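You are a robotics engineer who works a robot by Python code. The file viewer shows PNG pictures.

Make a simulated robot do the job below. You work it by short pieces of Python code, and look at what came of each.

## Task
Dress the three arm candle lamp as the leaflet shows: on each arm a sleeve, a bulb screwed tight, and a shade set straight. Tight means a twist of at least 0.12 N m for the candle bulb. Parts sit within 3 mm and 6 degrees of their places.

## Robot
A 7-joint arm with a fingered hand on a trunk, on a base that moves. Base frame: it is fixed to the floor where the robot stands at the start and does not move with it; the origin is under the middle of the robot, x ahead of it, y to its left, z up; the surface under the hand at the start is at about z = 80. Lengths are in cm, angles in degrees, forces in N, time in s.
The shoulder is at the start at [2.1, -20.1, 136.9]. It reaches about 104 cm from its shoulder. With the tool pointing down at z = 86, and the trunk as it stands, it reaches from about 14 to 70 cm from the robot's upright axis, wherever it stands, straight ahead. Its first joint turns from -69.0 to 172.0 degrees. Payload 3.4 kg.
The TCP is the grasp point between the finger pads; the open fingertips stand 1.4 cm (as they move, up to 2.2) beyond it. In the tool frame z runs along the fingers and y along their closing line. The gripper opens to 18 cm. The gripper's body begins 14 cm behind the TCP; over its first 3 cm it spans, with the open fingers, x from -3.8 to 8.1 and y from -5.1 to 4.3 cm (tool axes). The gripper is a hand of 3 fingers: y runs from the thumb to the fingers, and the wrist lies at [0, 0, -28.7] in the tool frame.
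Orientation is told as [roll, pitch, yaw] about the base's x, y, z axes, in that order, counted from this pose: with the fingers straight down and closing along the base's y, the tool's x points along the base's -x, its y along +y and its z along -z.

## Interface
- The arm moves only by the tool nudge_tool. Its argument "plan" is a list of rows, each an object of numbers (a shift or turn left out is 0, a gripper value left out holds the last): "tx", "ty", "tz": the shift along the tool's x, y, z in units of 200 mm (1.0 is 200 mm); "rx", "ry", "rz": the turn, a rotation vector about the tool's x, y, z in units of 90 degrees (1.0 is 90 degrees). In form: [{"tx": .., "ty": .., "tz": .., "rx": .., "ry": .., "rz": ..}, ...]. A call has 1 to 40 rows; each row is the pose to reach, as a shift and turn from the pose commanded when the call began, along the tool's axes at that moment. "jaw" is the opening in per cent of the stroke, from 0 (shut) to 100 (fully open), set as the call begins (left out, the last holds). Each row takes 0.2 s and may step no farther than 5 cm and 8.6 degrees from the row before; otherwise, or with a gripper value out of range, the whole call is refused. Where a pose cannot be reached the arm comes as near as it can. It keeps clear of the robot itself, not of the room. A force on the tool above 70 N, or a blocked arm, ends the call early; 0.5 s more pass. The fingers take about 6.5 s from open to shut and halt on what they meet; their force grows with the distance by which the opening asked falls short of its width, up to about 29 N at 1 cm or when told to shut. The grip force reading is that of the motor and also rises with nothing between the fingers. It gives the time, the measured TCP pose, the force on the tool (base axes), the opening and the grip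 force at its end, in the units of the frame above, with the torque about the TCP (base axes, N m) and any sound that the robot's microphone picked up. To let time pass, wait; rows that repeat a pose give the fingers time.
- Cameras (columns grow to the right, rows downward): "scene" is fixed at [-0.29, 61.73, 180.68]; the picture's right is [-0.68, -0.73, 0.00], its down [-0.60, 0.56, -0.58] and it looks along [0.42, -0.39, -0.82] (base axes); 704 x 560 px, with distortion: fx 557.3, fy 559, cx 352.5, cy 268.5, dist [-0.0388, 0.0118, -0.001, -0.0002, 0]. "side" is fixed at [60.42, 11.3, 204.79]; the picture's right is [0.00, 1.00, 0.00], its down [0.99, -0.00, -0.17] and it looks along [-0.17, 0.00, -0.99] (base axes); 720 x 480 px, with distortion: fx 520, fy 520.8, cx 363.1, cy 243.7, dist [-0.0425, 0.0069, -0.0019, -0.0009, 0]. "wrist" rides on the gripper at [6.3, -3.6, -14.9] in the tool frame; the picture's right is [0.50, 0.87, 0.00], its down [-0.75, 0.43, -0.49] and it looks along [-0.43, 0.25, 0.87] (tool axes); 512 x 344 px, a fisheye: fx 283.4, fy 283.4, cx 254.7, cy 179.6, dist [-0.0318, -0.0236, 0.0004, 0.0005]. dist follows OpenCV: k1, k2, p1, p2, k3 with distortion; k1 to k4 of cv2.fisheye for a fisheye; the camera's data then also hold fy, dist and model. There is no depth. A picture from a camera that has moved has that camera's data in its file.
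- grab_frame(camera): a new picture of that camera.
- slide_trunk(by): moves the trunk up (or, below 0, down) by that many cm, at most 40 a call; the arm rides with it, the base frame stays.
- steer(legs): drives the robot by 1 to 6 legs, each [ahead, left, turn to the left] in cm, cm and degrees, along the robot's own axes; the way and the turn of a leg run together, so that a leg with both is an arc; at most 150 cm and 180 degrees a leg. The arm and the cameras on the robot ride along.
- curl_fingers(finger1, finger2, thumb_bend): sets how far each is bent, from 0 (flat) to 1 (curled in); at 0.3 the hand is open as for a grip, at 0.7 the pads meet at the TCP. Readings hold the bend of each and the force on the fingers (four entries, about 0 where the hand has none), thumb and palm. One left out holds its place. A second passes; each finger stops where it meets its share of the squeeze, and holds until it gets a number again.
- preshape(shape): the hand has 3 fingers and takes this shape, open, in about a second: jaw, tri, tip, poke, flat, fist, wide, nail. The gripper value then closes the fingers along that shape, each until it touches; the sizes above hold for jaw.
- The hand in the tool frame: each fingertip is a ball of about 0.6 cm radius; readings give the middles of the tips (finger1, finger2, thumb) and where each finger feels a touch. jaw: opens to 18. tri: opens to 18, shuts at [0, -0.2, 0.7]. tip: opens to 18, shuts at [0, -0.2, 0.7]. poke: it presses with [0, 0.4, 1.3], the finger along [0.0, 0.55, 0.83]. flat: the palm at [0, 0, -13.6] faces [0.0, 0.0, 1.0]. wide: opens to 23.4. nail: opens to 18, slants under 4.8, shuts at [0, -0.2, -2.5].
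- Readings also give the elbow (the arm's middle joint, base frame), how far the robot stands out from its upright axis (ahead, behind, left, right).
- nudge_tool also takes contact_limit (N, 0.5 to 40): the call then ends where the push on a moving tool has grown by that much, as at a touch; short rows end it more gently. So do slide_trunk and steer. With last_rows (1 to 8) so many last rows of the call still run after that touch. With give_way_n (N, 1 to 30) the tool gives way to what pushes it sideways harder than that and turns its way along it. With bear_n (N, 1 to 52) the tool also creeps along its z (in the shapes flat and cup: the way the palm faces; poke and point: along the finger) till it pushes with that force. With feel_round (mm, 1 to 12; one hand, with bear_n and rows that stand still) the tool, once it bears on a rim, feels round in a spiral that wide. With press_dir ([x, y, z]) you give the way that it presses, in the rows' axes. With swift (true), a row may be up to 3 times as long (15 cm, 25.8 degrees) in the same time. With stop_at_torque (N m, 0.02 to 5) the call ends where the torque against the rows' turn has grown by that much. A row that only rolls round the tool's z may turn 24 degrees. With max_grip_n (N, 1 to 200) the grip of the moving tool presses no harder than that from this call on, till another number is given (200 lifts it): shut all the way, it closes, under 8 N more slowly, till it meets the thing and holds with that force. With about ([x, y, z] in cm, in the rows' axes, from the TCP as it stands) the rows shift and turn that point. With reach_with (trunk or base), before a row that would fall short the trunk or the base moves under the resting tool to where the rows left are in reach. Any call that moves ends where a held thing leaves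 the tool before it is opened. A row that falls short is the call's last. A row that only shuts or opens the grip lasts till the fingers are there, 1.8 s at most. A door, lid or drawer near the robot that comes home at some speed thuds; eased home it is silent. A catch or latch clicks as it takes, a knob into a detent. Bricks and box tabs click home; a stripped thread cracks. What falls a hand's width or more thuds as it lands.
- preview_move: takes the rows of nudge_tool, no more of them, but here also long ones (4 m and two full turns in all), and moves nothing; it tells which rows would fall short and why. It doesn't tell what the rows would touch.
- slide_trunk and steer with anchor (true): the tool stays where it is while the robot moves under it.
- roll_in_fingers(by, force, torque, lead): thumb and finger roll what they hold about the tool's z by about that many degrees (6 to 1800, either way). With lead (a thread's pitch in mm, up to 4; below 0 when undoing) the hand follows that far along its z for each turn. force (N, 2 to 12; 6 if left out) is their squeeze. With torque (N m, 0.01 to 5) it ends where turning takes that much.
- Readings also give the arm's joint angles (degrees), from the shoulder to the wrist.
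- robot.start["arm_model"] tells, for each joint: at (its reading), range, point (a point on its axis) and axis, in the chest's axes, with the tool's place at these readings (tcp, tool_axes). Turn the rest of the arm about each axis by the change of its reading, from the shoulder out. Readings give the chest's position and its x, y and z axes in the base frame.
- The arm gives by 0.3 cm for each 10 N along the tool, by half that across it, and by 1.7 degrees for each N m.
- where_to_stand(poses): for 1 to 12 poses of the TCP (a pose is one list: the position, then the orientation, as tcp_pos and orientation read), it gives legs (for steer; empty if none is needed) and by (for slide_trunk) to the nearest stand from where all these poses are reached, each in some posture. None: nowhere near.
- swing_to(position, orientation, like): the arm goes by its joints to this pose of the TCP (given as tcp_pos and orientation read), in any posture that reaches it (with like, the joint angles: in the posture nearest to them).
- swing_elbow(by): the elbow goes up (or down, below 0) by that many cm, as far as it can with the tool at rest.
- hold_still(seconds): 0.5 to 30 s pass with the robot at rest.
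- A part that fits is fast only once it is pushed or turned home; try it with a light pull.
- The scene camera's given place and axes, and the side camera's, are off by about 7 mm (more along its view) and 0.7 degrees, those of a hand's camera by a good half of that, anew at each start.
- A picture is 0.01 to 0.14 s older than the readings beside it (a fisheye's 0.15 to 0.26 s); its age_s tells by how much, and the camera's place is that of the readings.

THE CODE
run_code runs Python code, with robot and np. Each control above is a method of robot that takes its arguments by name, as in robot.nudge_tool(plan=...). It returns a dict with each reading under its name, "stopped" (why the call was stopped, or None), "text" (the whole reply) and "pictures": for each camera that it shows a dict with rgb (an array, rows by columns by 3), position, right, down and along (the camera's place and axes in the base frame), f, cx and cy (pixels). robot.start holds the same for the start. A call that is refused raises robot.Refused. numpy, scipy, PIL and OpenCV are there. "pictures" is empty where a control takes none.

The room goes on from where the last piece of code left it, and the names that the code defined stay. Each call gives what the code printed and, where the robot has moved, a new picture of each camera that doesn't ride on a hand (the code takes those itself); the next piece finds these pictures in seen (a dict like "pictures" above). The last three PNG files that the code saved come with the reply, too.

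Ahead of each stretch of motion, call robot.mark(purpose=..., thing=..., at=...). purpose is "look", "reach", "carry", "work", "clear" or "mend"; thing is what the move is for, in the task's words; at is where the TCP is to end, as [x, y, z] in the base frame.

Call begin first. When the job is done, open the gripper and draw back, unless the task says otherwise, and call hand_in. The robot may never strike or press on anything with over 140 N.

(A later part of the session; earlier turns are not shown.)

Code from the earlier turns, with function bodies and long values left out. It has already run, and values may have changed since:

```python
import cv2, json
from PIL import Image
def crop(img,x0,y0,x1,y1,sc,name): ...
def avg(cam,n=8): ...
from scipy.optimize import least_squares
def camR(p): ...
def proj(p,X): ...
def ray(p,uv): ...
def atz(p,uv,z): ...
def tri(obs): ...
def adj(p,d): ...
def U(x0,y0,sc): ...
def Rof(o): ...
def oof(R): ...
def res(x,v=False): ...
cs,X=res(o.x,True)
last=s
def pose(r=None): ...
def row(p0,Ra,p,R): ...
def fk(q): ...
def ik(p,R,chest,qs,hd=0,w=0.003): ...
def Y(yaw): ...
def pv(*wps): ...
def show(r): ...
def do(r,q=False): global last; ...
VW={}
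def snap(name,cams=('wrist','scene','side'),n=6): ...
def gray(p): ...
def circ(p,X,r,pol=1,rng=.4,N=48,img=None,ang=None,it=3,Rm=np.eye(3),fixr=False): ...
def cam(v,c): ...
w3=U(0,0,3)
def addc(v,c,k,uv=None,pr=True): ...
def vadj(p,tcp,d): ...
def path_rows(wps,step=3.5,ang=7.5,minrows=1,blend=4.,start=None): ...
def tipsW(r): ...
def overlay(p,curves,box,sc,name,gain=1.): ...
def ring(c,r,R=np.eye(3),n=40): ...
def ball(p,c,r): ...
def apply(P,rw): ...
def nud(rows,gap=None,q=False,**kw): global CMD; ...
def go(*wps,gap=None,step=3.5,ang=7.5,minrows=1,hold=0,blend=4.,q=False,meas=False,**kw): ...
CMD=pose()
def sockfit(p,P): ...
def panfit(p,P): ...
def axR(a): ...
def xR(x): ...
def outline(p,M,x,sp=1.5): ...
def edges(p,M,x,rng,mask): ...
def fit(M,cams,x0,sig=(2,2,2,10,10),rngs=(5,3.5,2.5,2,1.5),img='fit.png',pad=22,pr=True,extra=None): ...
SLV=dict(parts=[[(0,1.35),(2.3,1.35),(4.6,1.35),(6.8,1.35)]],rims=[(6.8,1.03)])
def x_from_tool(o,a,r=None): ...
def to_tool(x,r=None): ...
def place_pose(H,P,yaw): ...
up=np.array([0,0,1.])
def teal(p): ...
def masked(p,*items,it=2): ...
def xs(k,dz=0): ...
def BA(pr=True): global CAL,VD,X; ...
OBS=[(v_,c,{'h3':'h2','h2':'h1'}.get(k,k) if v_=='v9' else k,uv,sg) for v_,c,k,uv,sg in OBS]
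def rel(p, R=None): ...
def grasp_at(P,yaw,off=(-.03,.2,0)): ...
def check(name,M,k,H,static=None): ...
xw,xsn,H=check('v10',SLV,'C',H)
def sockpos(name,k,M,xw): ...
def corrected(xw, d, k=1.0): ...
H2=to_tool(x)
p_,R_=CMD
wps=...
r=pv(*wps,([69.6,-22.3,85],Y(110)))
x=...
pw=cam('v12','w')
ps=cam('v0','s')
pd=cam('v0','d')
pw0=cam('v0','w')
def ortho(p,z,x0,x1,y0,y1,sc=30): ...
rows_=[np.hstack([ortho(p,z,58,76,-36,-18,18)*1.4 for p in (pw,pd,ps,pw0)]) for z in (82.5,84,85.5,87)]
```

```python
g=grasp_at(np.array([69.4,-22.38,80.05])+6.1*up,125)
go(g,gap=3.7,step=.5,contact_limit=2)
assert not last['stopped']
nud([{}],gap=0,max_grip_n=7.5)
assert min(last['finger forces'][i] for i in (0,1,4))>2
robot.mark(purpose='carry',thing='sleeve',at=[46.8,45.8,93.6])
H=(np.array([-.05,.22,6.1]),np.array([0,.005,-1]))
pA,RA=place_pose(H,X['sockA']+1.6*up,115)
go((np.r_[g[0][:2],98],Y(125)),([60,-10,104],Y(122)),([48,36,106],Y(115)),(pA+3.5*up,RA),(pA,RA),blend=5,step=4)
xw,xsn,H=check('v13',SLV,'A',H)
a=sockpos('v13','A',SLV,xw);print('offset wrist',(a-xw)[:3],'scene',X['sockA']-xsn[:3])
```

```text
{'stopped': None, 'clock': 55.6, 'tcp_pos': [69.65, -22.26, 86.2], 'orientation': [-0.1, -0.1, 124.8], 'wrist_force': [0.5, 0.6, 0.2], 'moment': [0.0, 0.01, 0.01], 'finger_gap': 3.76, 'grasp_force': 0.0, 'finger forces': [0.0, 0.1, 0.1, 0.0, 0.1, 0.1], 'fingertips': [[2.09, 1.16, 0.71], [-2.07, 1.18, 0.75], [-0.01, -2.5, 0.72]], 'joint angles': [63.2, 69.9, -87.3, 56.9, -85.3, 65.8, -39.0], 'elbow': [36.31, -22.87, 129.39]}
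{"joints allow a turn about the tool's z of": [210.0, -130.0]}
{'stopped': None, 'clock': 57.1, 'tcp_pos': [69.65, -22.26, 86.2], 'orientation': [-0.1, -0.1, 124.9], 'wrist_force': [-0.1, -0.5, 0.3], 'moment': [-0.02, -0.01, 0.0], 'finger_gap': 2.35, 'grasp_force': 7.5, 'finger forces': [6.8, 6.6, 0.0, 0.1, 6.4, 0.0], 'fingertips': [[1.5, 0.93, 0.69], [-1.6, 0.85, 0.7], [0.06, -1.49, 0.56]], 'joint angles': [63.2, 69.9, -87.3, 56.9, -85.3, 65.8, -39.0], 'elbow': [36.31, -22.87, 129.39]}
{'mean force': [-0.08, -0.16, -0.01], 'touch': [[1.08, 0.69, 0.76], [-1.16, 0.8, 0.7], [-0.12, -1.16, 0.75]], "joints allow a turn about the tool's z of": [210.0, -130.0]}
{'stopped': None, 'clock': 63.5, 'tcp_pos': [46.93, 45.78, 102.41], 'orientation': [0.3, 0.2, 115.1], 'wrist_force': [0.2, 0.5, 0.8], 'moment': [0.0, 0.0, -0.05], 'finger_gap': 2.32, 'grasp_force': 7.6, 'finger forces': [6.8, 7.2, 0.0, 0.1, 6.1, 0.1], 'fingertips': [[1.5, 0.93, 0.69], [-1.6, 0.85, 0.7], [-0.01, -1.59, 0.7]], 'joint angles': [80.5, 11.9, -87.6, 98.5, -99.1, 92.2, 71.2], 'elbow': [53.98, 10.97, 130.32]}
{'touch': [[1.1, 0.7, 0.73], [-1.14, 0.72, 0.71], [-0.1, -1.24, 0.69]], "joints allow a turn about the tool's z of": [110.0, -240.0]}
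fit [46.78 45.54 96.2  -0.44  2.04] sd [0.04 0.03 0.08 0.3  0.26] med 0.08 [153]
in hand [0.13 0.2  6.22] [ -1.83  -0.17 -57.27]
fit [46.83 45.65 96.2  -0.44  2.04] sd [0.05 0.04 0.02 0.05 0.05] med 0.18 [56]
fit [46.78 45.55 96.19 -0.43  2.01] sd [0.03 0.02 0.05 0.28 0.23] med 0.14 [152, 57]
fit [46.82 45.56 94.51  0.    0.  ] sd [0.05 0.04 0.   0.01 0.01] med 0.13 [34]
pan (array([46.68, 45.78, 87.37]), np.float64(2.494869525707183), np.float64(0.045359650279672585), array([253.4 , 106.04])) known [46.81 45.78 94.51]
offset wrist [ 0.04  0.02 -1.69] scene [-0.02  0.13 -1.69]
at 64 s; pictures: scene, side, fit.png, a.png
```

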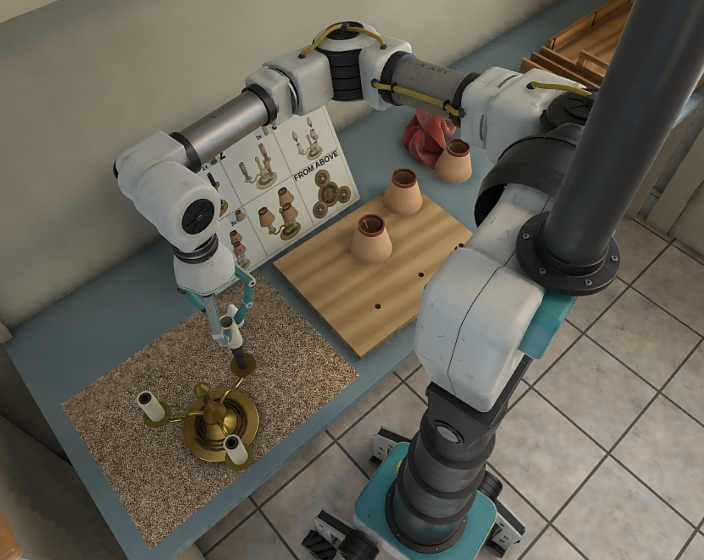

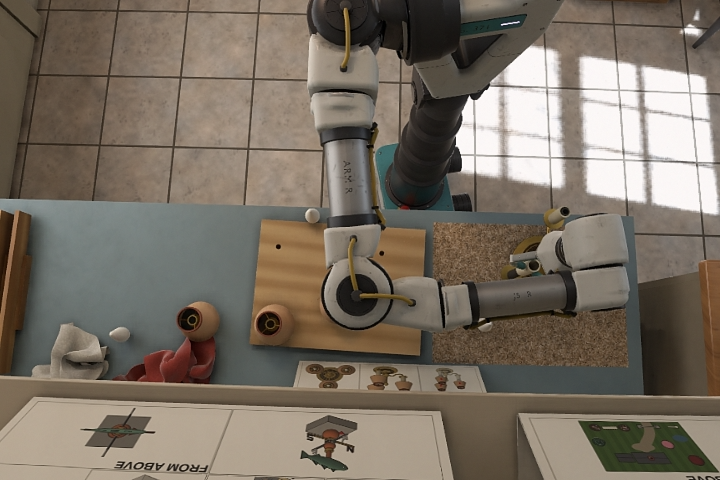

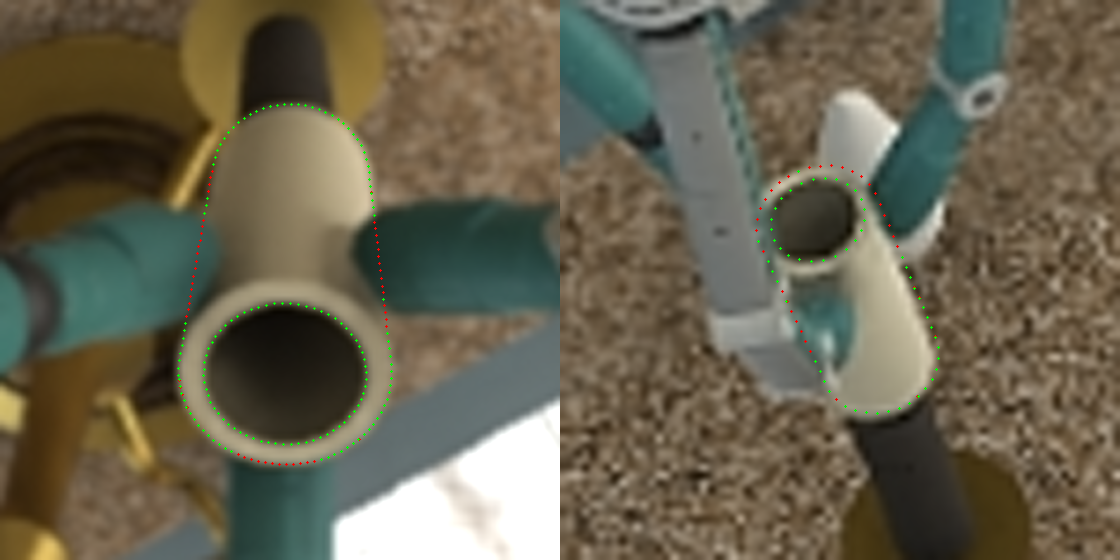

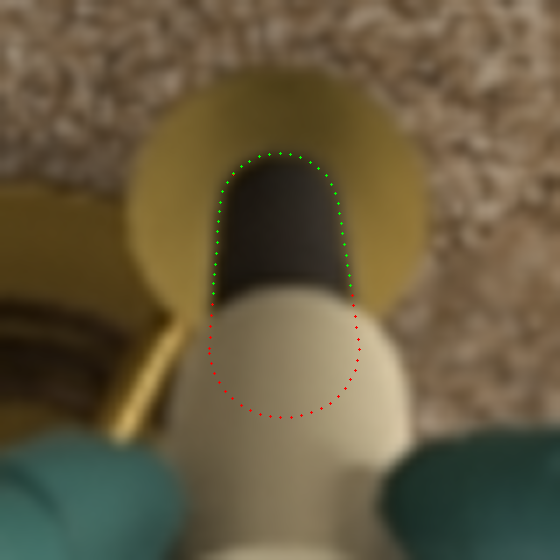

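```python
p_,R_=corrected(xw,(0,.07))
go((p_-.9*up,R_),(p_-9.1*up,R_),step=.48,blend=.3,contact_limit=2.5)
v=snap('v14',('wrist','scene'))
x=fit(SLV,[cam('v14','w'),cam('v14','s')],x_from_tool(*H));H2=to_tool(x);print(H2[0],H2[1]*57.3)
# bulb views
def tile(p,P,half,size=420,g=1.2):
    c=proj(p,P)[0];h=int(half*p['f']/np.linalg.norm(P-p['position']));Hh,Ww=p['rgb'].shape[:2]
    a=int(np.clip(c[0]-h,0,Ww-2*h));b=int(np.clip(c[1]-h,0,Hh-2*h));return (a,b,a+2*h,b+2*h)
def tiles(items,name,half=6,size=420,nc=4):
    ims=[]
    for p,P,curves in items:
        bx=tile(p,P,half);ims.append(cv2.resize(overlay(p,curves,bx,size/(bx[2]-bx[0]),None,1.15),(size,size)))
    while len(ims)%nc: ims.append(ims[0]*0)
    Image.fromarray(np.vstack([np.hstack(ims[i:i+nc]) for i in range(0,len(ims),nc)])).save(name)
B={'b1':np.array([58,40,80.]),'b2':np.array([32.2,-.3,80.]),'b3':np.array([60.4,-44.3,80.])}
BV=[('v0','s','b1'),('v0','d','b1'),('v5','w','b1'),('v0','s','b2'),('v0','d','b2'),('v1','w','b2'),('v2','w','b2'),('v3','w','b2'),('v0','s','b3'),('v0','d','b3'),('v0','w','b3'),('v12','w','b3')]
tiles([(cam(v_,c),B[k]+4.5*up,[B[k]+np.arange(10)[:,None]*up]) for v_,c,k in BV],'a.png')
```

```text
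{'stopped': "stopped in row 21: the force on the tool changed by as much as was asked; the commanded pose now lies on the row's line, as far along as the tool got", 'clock': 68.3, 'tcp_pos': [47.1, 45.7, 93.64], 'orientation': [-0.3, -2.1, 115.0], 'wrist_force': [0.1, -0.5, 1.5], 'moment': [0.0, 0.01, 0.02], 'finger_gap': 2.32, 'grasp_force': 8.1, 'finger forces': [6.8, 7.7, 0.1, 0.1, 6.2, 0.1], 'fingertips': [[1.5, 0.93, 0.69], [-1.6, 0.85, 0.7], [-0.01, -1.59, 0.7]], 'joint angles': [73.4, 13.6, -92.0, 96.9, -106.7, 84.3, 69.1], 'elbow': [52.97, 9.64, 125.67]}
{'touch': [[1.12, 0.77, 0.72], [-1.22, 0.72, 0.54], [-0.05, -1.13, 0.69]], "joints allow a turn about the tool's z of": [120.0, -240.0], 'stopped in row 21': "the force on the tool changed by as much as was asked; the commanded pose now lies on the row's line, as far along as the tool got"}
CMD reset
fit [46.63 45.58 87.57  0.07  0.21] sd [0.04 0.02 0.05 0.33 0.23] med 0.1 [149, 33]
[0.14 0.51 6.06] [ -2.26  -0.45 -57.25]
at 68 s; pictures: scene, side, fit.png, a.png
```

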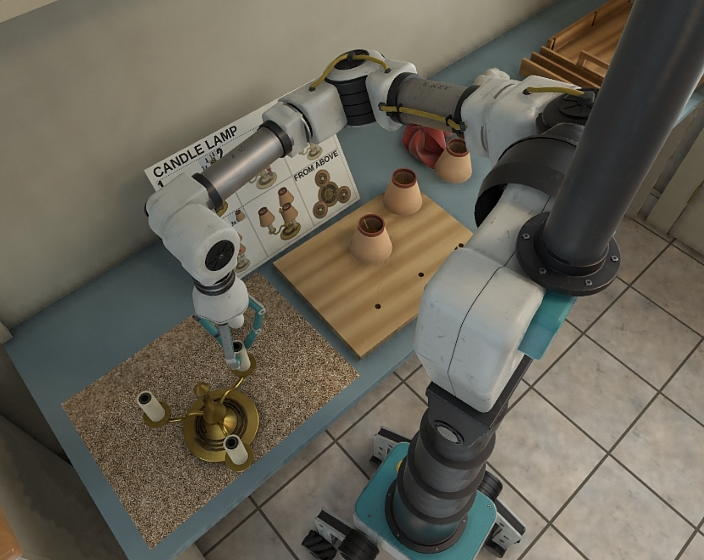

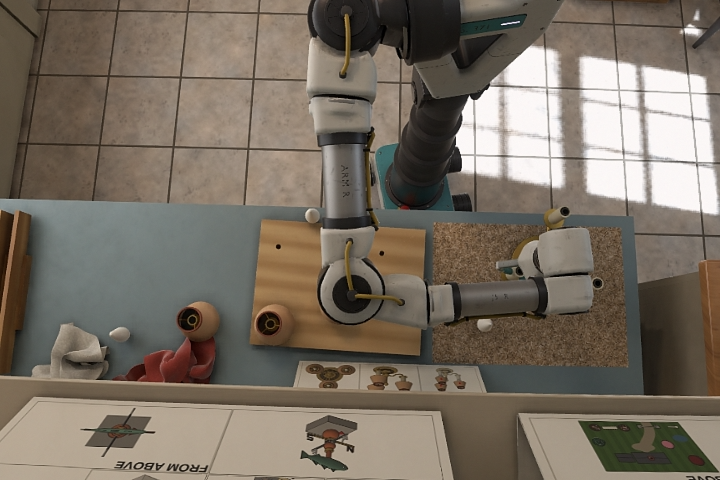

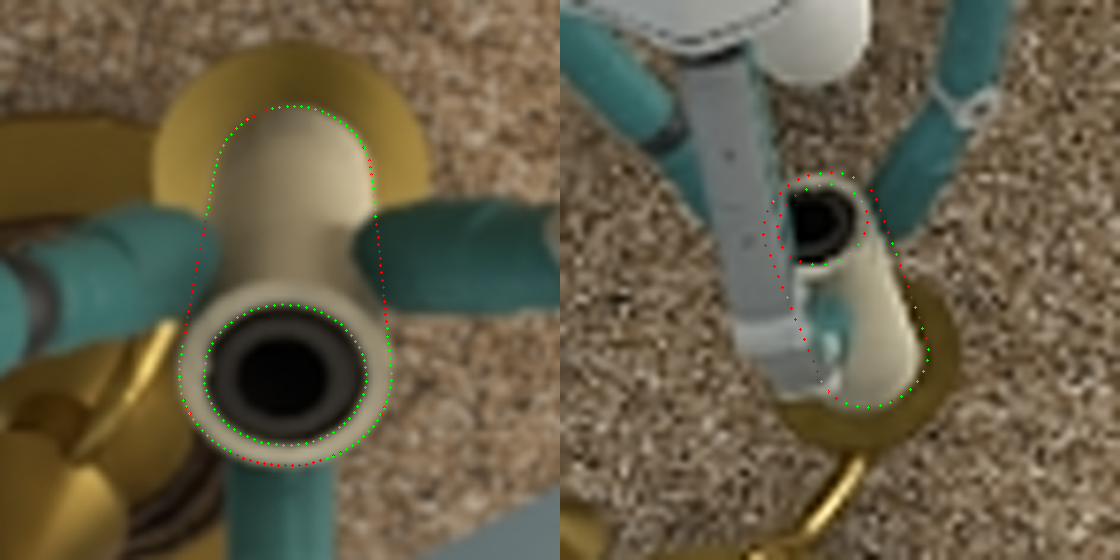

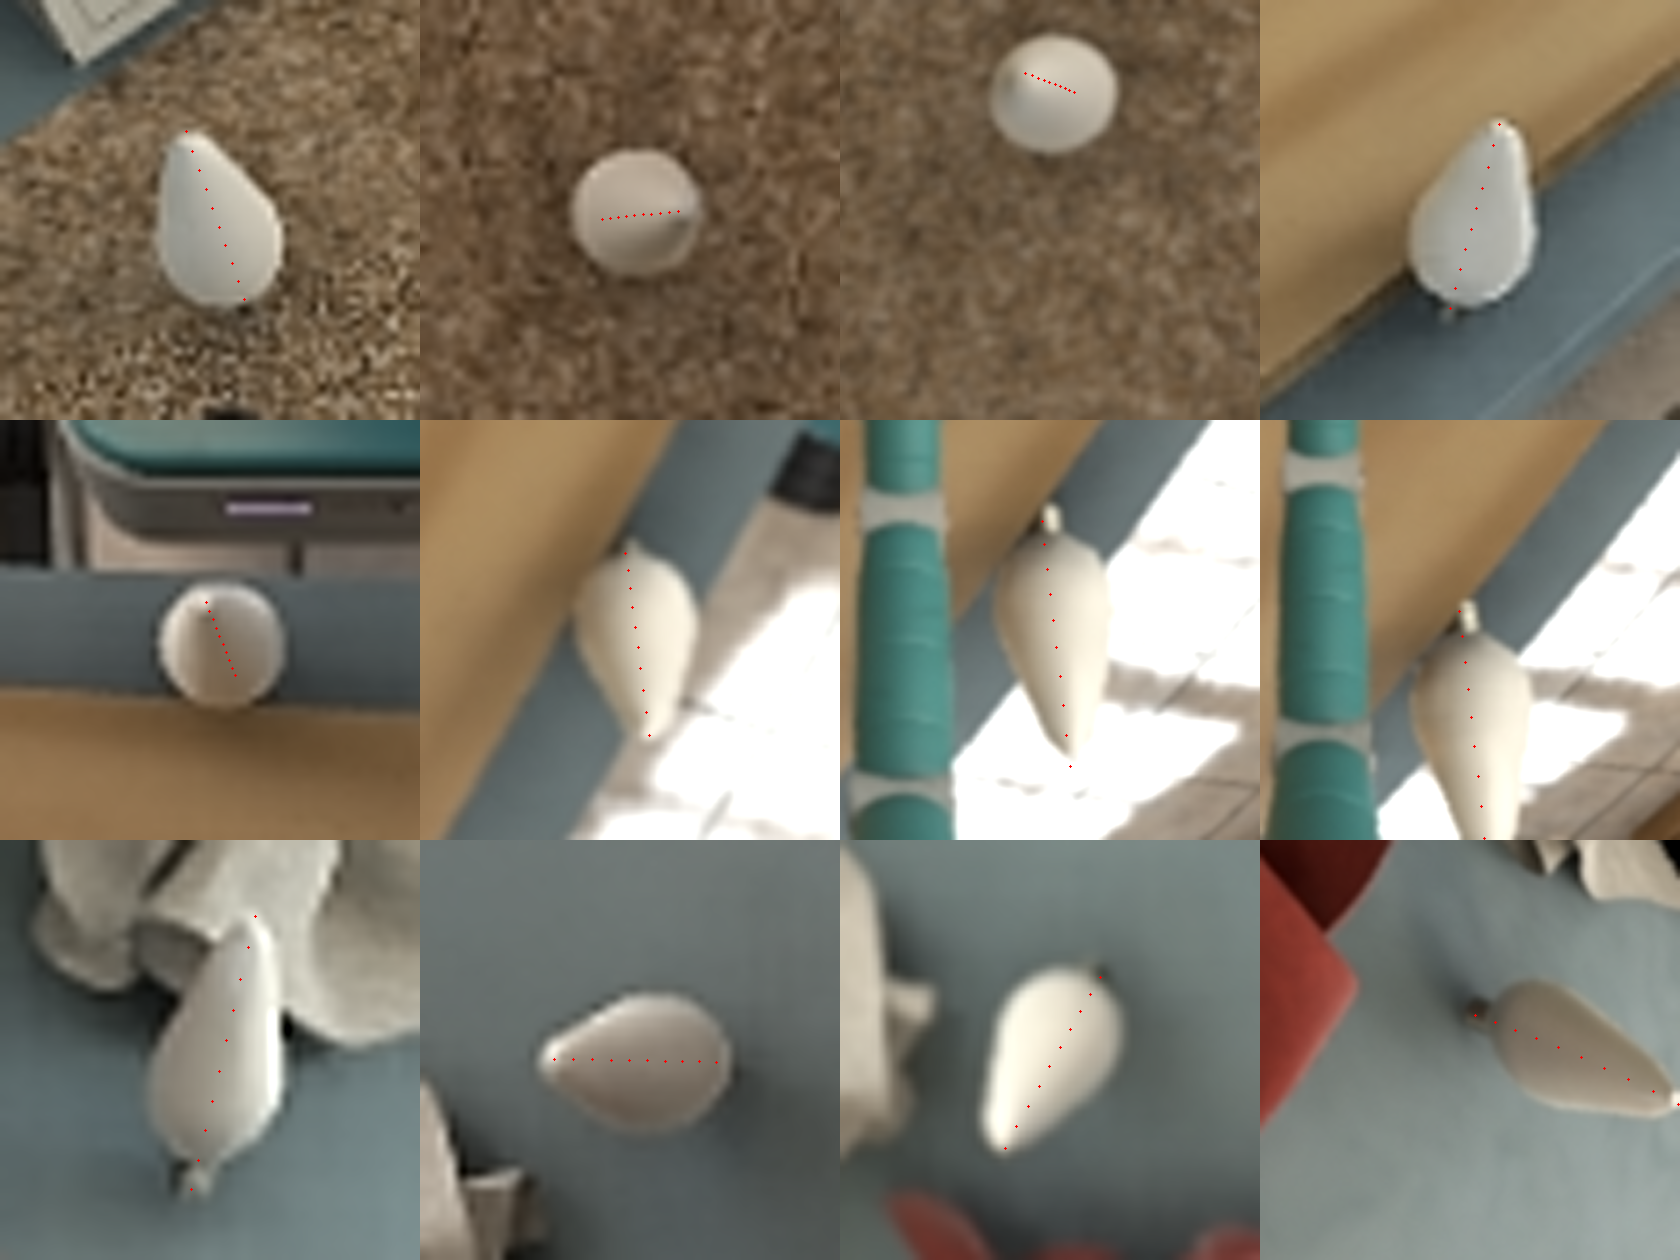

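```python
def camv(v_,c):
    p=cam(v_,c)
    return vadj(p,np.array(VW[v_]['r']['tcp_pos']),VD[v_]) if c=='w' and v_ in VD else p
ZB=np.array([1.3,2.0,2.7,3.4,4.1,4.8,5.6,6.5,7.5,8.4,8.9]);RBp=np.array([.65,1.2,1.55,1.75,1.75,1.65,1.42,1.13,.8,.45,.2])
def mkb(rb,zb=None): return dict(parts=[list(zip(ZB if zb is None else zb,rb))])
BX={k:np.r_[B[k],0,0] for k in B}
for k in B: BX[k]=fit(mkb(RBp),[camv(v_,c) for v_,c,kk in BV if kk==k],BX[k],sig=(1,1,.5,.01,.01),img=None)
def fitprof(views,poses,rb,zfix=True,iters=6):
    ks=list(poses);rb=rb.copy()
    for it in range(iters):
        M=mkb(rb);E=[(p,k,edges(p,M,poses[k],2.,teal(p))) for p,k in views]
        def f(x):
            dr=x[:len(rb)];r=[]
            for p,k,(L,e,n,w) in E:
                i=ks.index(k);rr=np.hypot(L[:,0],L[:,1]);L2=L.copy();L2[:,:2]*=((rr+np.interp(L[:,2],ZB,dr))/rr)[:,None]
                r.append(w*((proj(p,poses[k][:3]+x[len(rb)+3*i:len(rb)+3*i+3]+L2@xR(poses[k]).T)-e)*n).sum(1))
            sl=np.diff(rb+dr)/np.diff(ZB);r.append(np.diff(sl)*1.+np.maximum(np.diff(sl),0)*20);r.append(dr*.5)
            r.append([(poses[k][2]+x[len(rb)+3*i+2]-80.0)*(20 if k!='b1' else 1) for i,k in enumerate(ks)])
            return np.concatenate(r)
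        o=least_squares(f,np.zeros(len(rb)+3*len(ks)),loss='soft_l1',f_scale=.3);rb+=o.x[:len(rb)]
        for i,k in enumerate(ks): poses[k][:3]+=o.x[len(rb)+3*i:len(rb)+3*i+3]
    print(rb,poses,np.median(np.abs(o.fun)));return rb
RBp=fitprof([(camv(v_,c),k) for v_,c,k in BV],BX,RBp)
BULB=dict(parts=[list(zip(ZB,RBp)),[(0,.45),(1.3,.45)]])
def ol(p,M,x): return x[:3]+outline(p,M,x)[0]@xR(x).T
tiles([(camv(v_,c),B[k]+4.5*up,[ol(camv(v_,c),BULB,BX[k])]) for v_,c,k in BV],'a.png',half=5.3)
```

```text
fit [57.93 40.13 79.87  0.    0.  ] sd [0.04 0.03 0.12 0.01 0.01] med 0.2 [44, 33, 52]
fit [32.13 -0.33 79.91  0.    0.  ] sd [0.03 0.04 0.05 0.01 0.01] med 0.23 [44, 32, 52, 77, 72]
fit [ 60.43 -44.4   79.96   0.     0.  ] sd [0.03 0.04 0.07 0.01 0.01] med 0.24 [38, 34, 47, 64]
[0.72 1.22 1.59 1.73 1.7  1.46 1.2  1.   0.81 0.5  0.17] {'b1': array([57.92, 40.13, 79.99,  0.  ,  0.  ]), 'b2': array([32.12, -0.35, 79.99,  0.  ,  0.  ]), 'b3': array([ 60.39, -44.35,  80.01,   0.  ,   0.  ])} 0.15284380850312163
at 68 s; pictures: a.png
```

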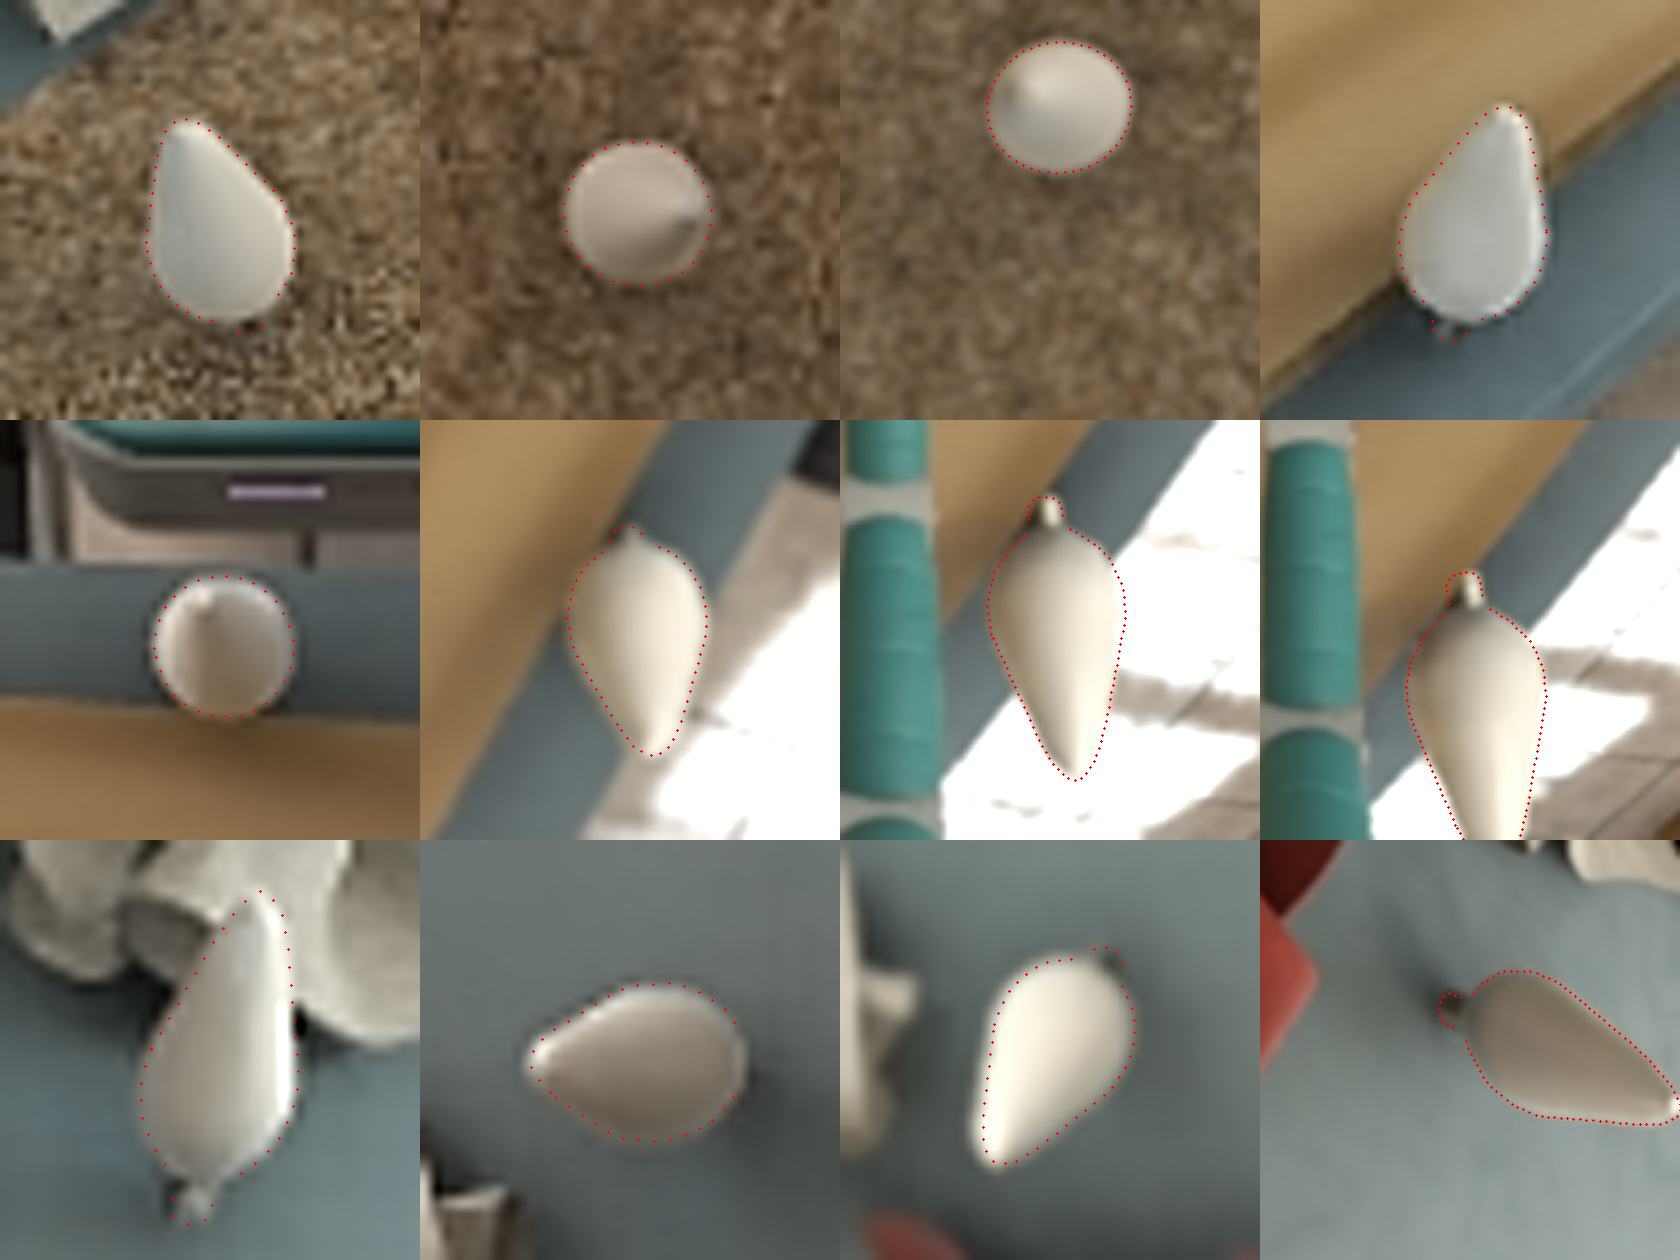

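```python
RBp=np.array([.72,1.22,1.59,1.73,1.7,1.56,1.36,1.12,.81,.5,.17])
BULB=dict(parts=[list(zip(ZB,RBp)),[(0,.45),(1.3,.45)]])
p_,R_=CMD
g=(BX['b1'][:3]-Y(215)@[0,.2,0])
wps=[(np.r_[p_[:2],98.5],Y(115)),(np.r_[g[:2],98],Y(190)),(np.r_[g[:2],89.5],Y(215))]
r=pv(*wps,(np.r_[g[:2],84.3],Y(215)),(np.r_[g[:2],103],Y(230)),([49.5,62.5,103],Y(330)),([49.5,62.5,97],Y(330)))
if 'every row' in r['text']:
    robot.mark(purpose='clear',thing='sleeve',at=[47,45.7,98.5])
    nud([{}],gap=5.2,q=True)
    robot.mark(purpose='reach',thing='bulb',at=[57.9,40.1,84.3])
    go(*wps,blend=3,step=3,ang=8.3)
    v=snap('v15')
    x=fit(BULB,[cam('v15','w')],BX['b1'],sig=(1,1,.1,.01,.01))
    crop(v['w']['rgb'],0,0,512,344,3,'w.png')
```

```text
would fall short: row 6, 7 (row 6: joint 2, 7 at its end (1 is at the shoulder); short by 1.5 cm and 16.0 degrees; another posture of the arm reaches the last pose; with reach_with the robot looks for a place from which the rows are in reach)
at 68 s; pictures: scene, side
```

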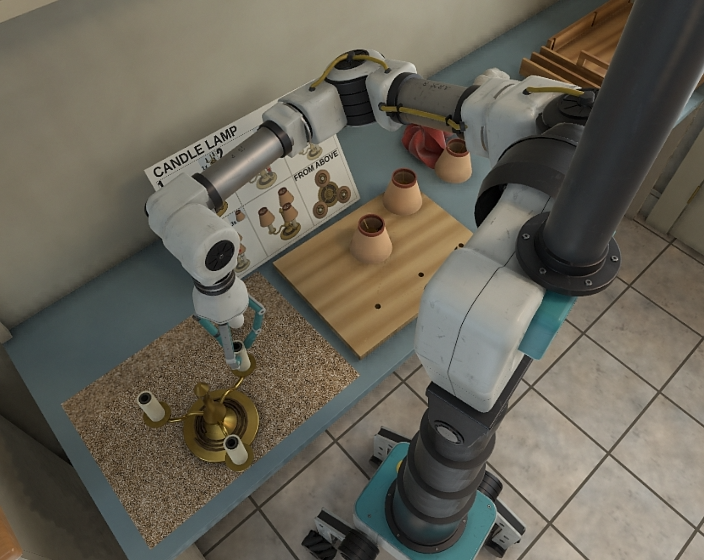

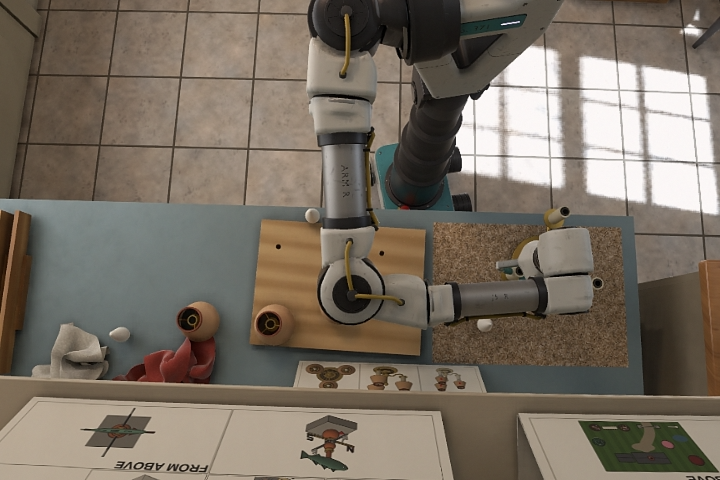

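```python
robot.mark(purpose='clear',thing='sleeve',at=[47,45.7,98.5])
nud([{}],gap=5.2,q=True)
robot.mark(purpose='reach',thing='bulb',at=[57.9,40.1,84.3])
go(*wps,blend=3,step=3,ang=8.3)
v=snap('v15')
x=fit(BULB,[cam('v15','w')],BX['b1'],sig=(1,1,.1,.01,.01))
crop(v['w']['rgb'],0,0,512,344,3,'w.png')
```

```text
{'stopped': None, 'clock': 73.5, 'tcp_pos': [57.75, 40.29, 89.52], 'orientation': [0.0, -0.1, -144.9], 'wrist_force': [1.1, -0.5, 0.5], 'moment': [-0.02, -0.02, 0.01], 'finger_gap': 5.17, 'grasp_force': 0.1, 'finger forces': [0.0, 0.1, 0.0, 0.0, 0.1, 0.0], 'fingertips': [[2.74, 1.63, 0.72], [-2.81, 1.54, 0.65], [0.02, -3.2, 0.7]], 'joint angles': [75.7, 19.1, -97.2, 84.1, -102.8, 77.1, -47.8], 'elbow': [53.43, 6.31, 127.21]}
{"joints allow a turn about the tool's z of": [250.0, -120.0]}
fit [57.86 39.91 80.04  0.    0.  ] sd [0.02 0.03 0.09 0.01 0.01] med 0.18 [100]
at 74 s; pictures: scene, side, fit.png, w.png
```

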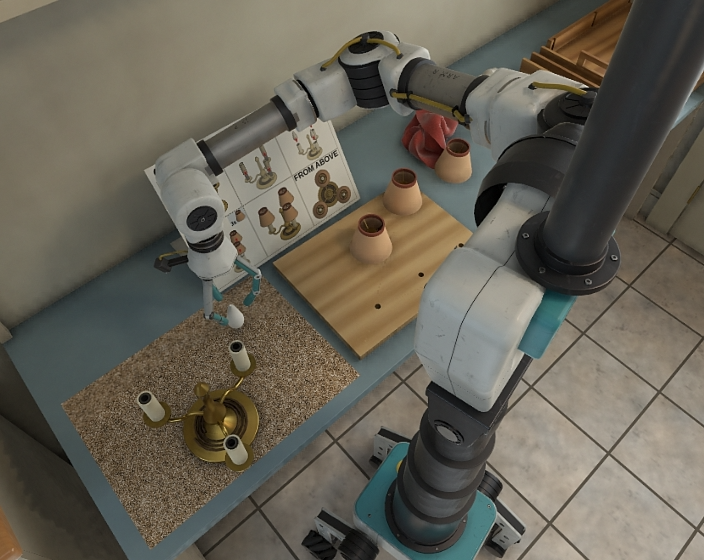

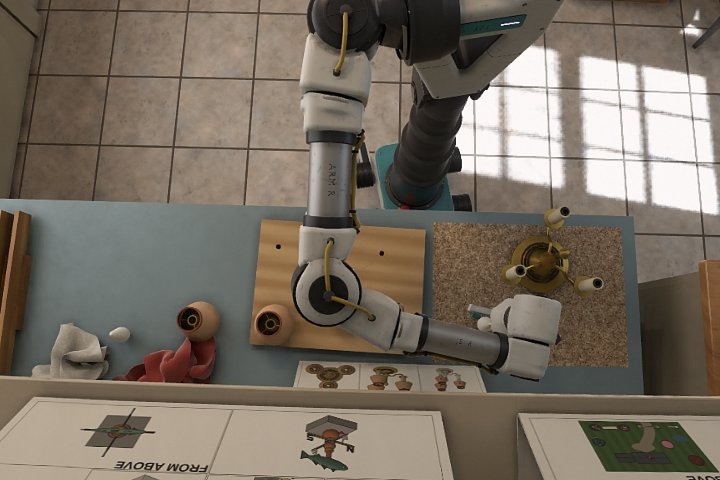

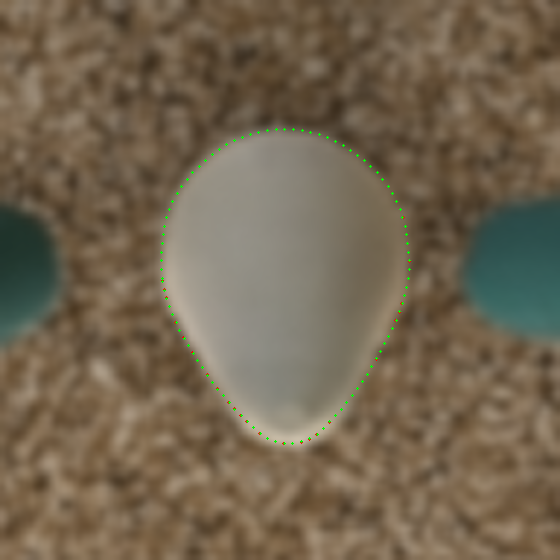

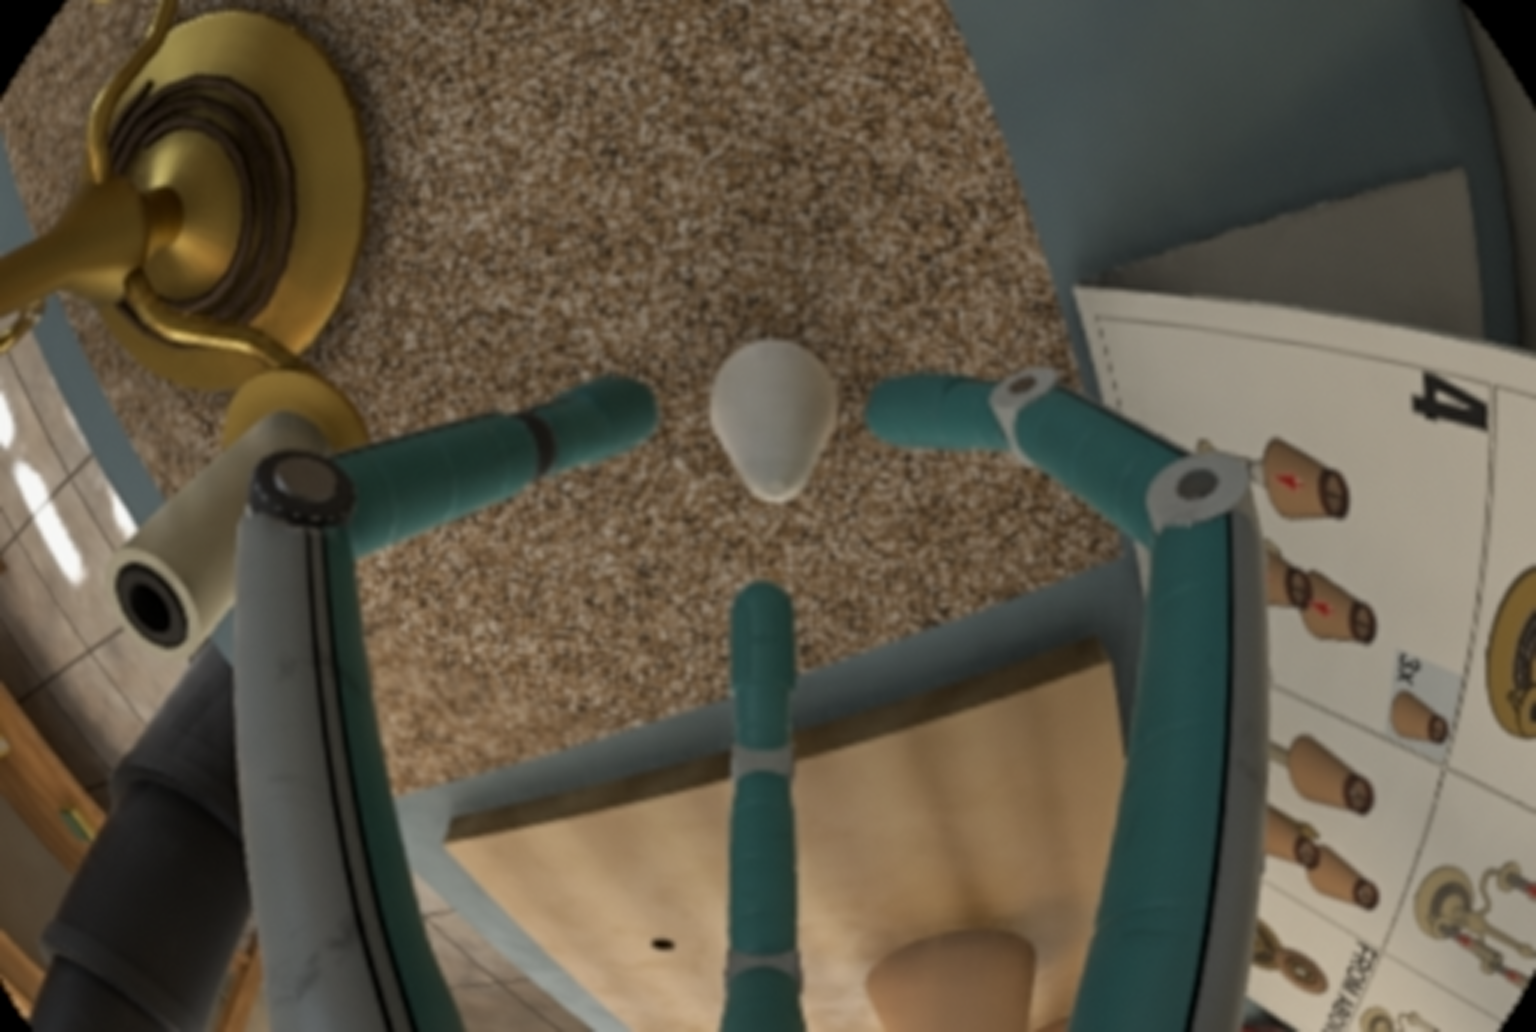

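```python
addc('v15','w','h3',w3(663,944));o=sockfit(cam('v15','w'),atz(cam('v15','w'),w3(150,607),94.5));print(o)
OBS+=[('v15','w','sockA',o[3],.3),('v15','w','bc2',w3(1109,660),.8),('v15','w','bc4',w3(443,843),.8)]
for v_,k in (('v11','C'),('v14','A')):
    o=sockfit(cam(v_,'w'),X['sock'+k]);print(o);OBS.append((v_,'w','sock'+k,o[3],.3))
BA(False);print(VD['v15'],[X['sock'+k] for k in 'ABC'])
x=fit(BULB,[cam('v15','w')],BX['b1'],sig=(1,1,.1,.01,.01),img=None)
g=grasp_at(x[:3]+4.25*up,215,off=(0,.17,0))
go(g,gap=4.3,minrows=8)
v=snap('v16',('wrist','scene'))
x=fit(BULB,[cam('v16','w')],x,sig=(1,1,.1,.01,.01));print(to_tool(x))
```

```text
v15 w h3 [40.96 16.07 81.72] 0.521 0.008 [1.1 0.8]
(array([46.73, 45.48, 94.5 ]), np.float64(0.5662091165908338), np.float64(0.005200984839897933), array([ 49.4 , 202.35]))
(array([33.64, 56.44, 94.51]), np.float64(0.5866020776724351), np.float64(0.006083213319750063), array([256.18, 181.22]))
(array([46.71, 45.6 , 94.51]), np.float64(0.5738038908858968), np.float64(0.005634998323934207), array([254.01, 173.3 ]))
cost 52.02564931574116 {'s': array([ 0.08,  0.34, -0.13, -0.42, -0.  , -0.7 ]), 'd': array([ 0.18,  0.34, -0.58, -0.25, -0.14,  0.27]), 'w': array([ 0.04, -0.09, -1.17,  0.18, -0.2 , -0.07])} sd w [0.06 0.08 0.09 0.08 0.09 0.08]
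[ 0.01  0.1  -0.01 -0.04 -0.02 -0.07] [array([46.83, 45.68, 94.5 ]), array([49.55, 62.44, 94.49]), array([33.69, 56.41, 94.5 ])]
fit [57.89 39.97 80.04  0.    0.  ] sd [0.02 0.03 0.09 0.01 0.01] med 0.18 [100]
{'stopped': None, 'clock': 75.5, 'tcp_pos': [57.65, 40.07, 84.21], 'orientation': [0.0, -0.2, -145.0], 'wrist_force': [0.1, 0.2, -0.1], 'moment': [0.02, -0.04, 0.02], 'finger_gap': 4.28, 'grasp_force': 0.1, 'finger forces': [0.1, 0.0, 0.1, 0.0, 0.0, 0.0], 'fingertips': [[2.36, 1.39, 0.8], [-2.45, 1.37, 0.8], [-0.05, -2.84, 0.7]], 'joint angles': [71.7, 18.0, -99.0, 79.9, -105.6, 73.1, -49.3], 'elbow': [52.52, 6.96, 124.62]}
{"joints allow a turn about the tool's z of": [230.0, -120.0]}
fit [58.03 39.89 80.05  0.    0.  ] sd [0.02 0.04 0.07 0.01 0.01] med 0.24 [121]
(array([0.23, 0.36, 4.16]), array([-0.,  0., -1.]))
at 75 s; pictures: scene, side, fit.png
```

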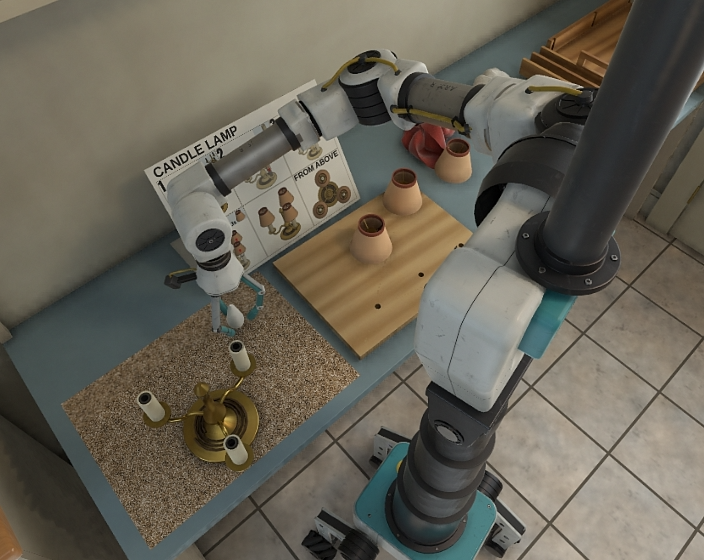

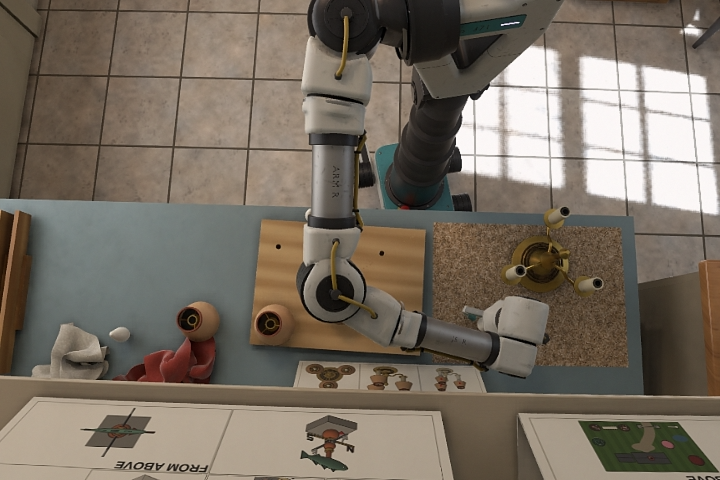

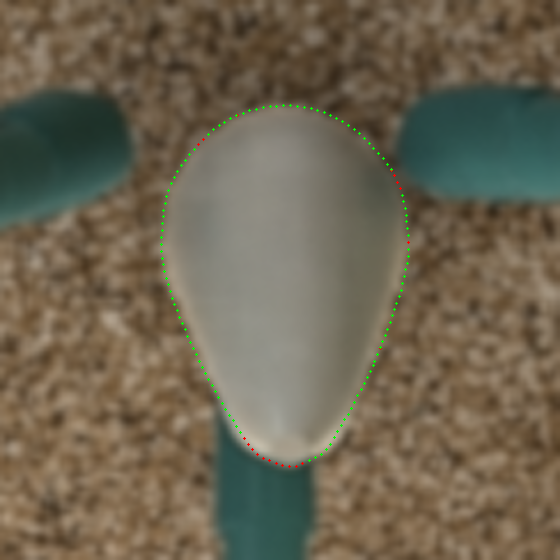

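```python
nud([dict(tx=.22/20,ty=.17/20,tz=-.08/20)],q=True)
v=snap('v17',('wrist',))
x=fit(BULB,[cam('v17','w')],x,sig=(1,1,.1,.01,.01),img=None);H=to_tool(x);print(H)
if np.linalg.norm(H[0][:2]-[0,.18])<.17:
    nud([{}],gap=0,max_grip_n=7.5)
    v=snap('v18',('wrist','scene'))
    x=fit(BULB,[cam('v18','w'),cam('v18','s')],x,sig=(1,1,.1,10,10));H=to_tool(x);print(H[0],H[1]*57.3)
```

```text
fit [58.08 39.83 80.1   0.    0.  ] sd [0.02 0.04 0.07 0.01 0.01] med 0.2 [113]
(array([-0.12,  0.14,  4.11]), array([-0.,  0., -1.]))
{'stopped': None, 'clock': 77.4, 'tcp_pos': [58.13, 40.03, 84.21], 'orientation': [0.0, -0.1, -145.0], 'wrist_force': [-0.7, 0.1, 0.6], 'moment': [-0.03, 0.0, 0.02], 'finger_gap': 3.04, 'grasp_force': 7.5, 'finger forces': [6.9, 7.3, 0.0, 0.1, 7.4, 0.0], 'fingertips': [[1.71, 1.08, 0.71], [-1.81, 1.15, 0.74], [0.04, -2.13, 0.71]], 'joint angles': [71.7, 18.0, -98.9, 79.4, -105.4, 73.0, -49.9], 'elbow': [52.43, 6.5, 124.64]}
{'mean force': [-0.03, 0.16, -0.11], 'touch': [[1.39, 0.78, 0.69], [-1.52, 0.85, 0.75], [-0.02, -1.7, 0.77]], "joints allow a turn about the tool's z of": [230.0, -120.0]}
fit [57.97 39.78 80.13  0.    0.  ] sd [ 0.02  0.03  0.06 10.   10.  ] med 0.23 [91, 14]
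[-0.27  0.11  4.08] [ -0.1   0.  -57.3]
at 77 s; pictures: scene, side, fit.png
```

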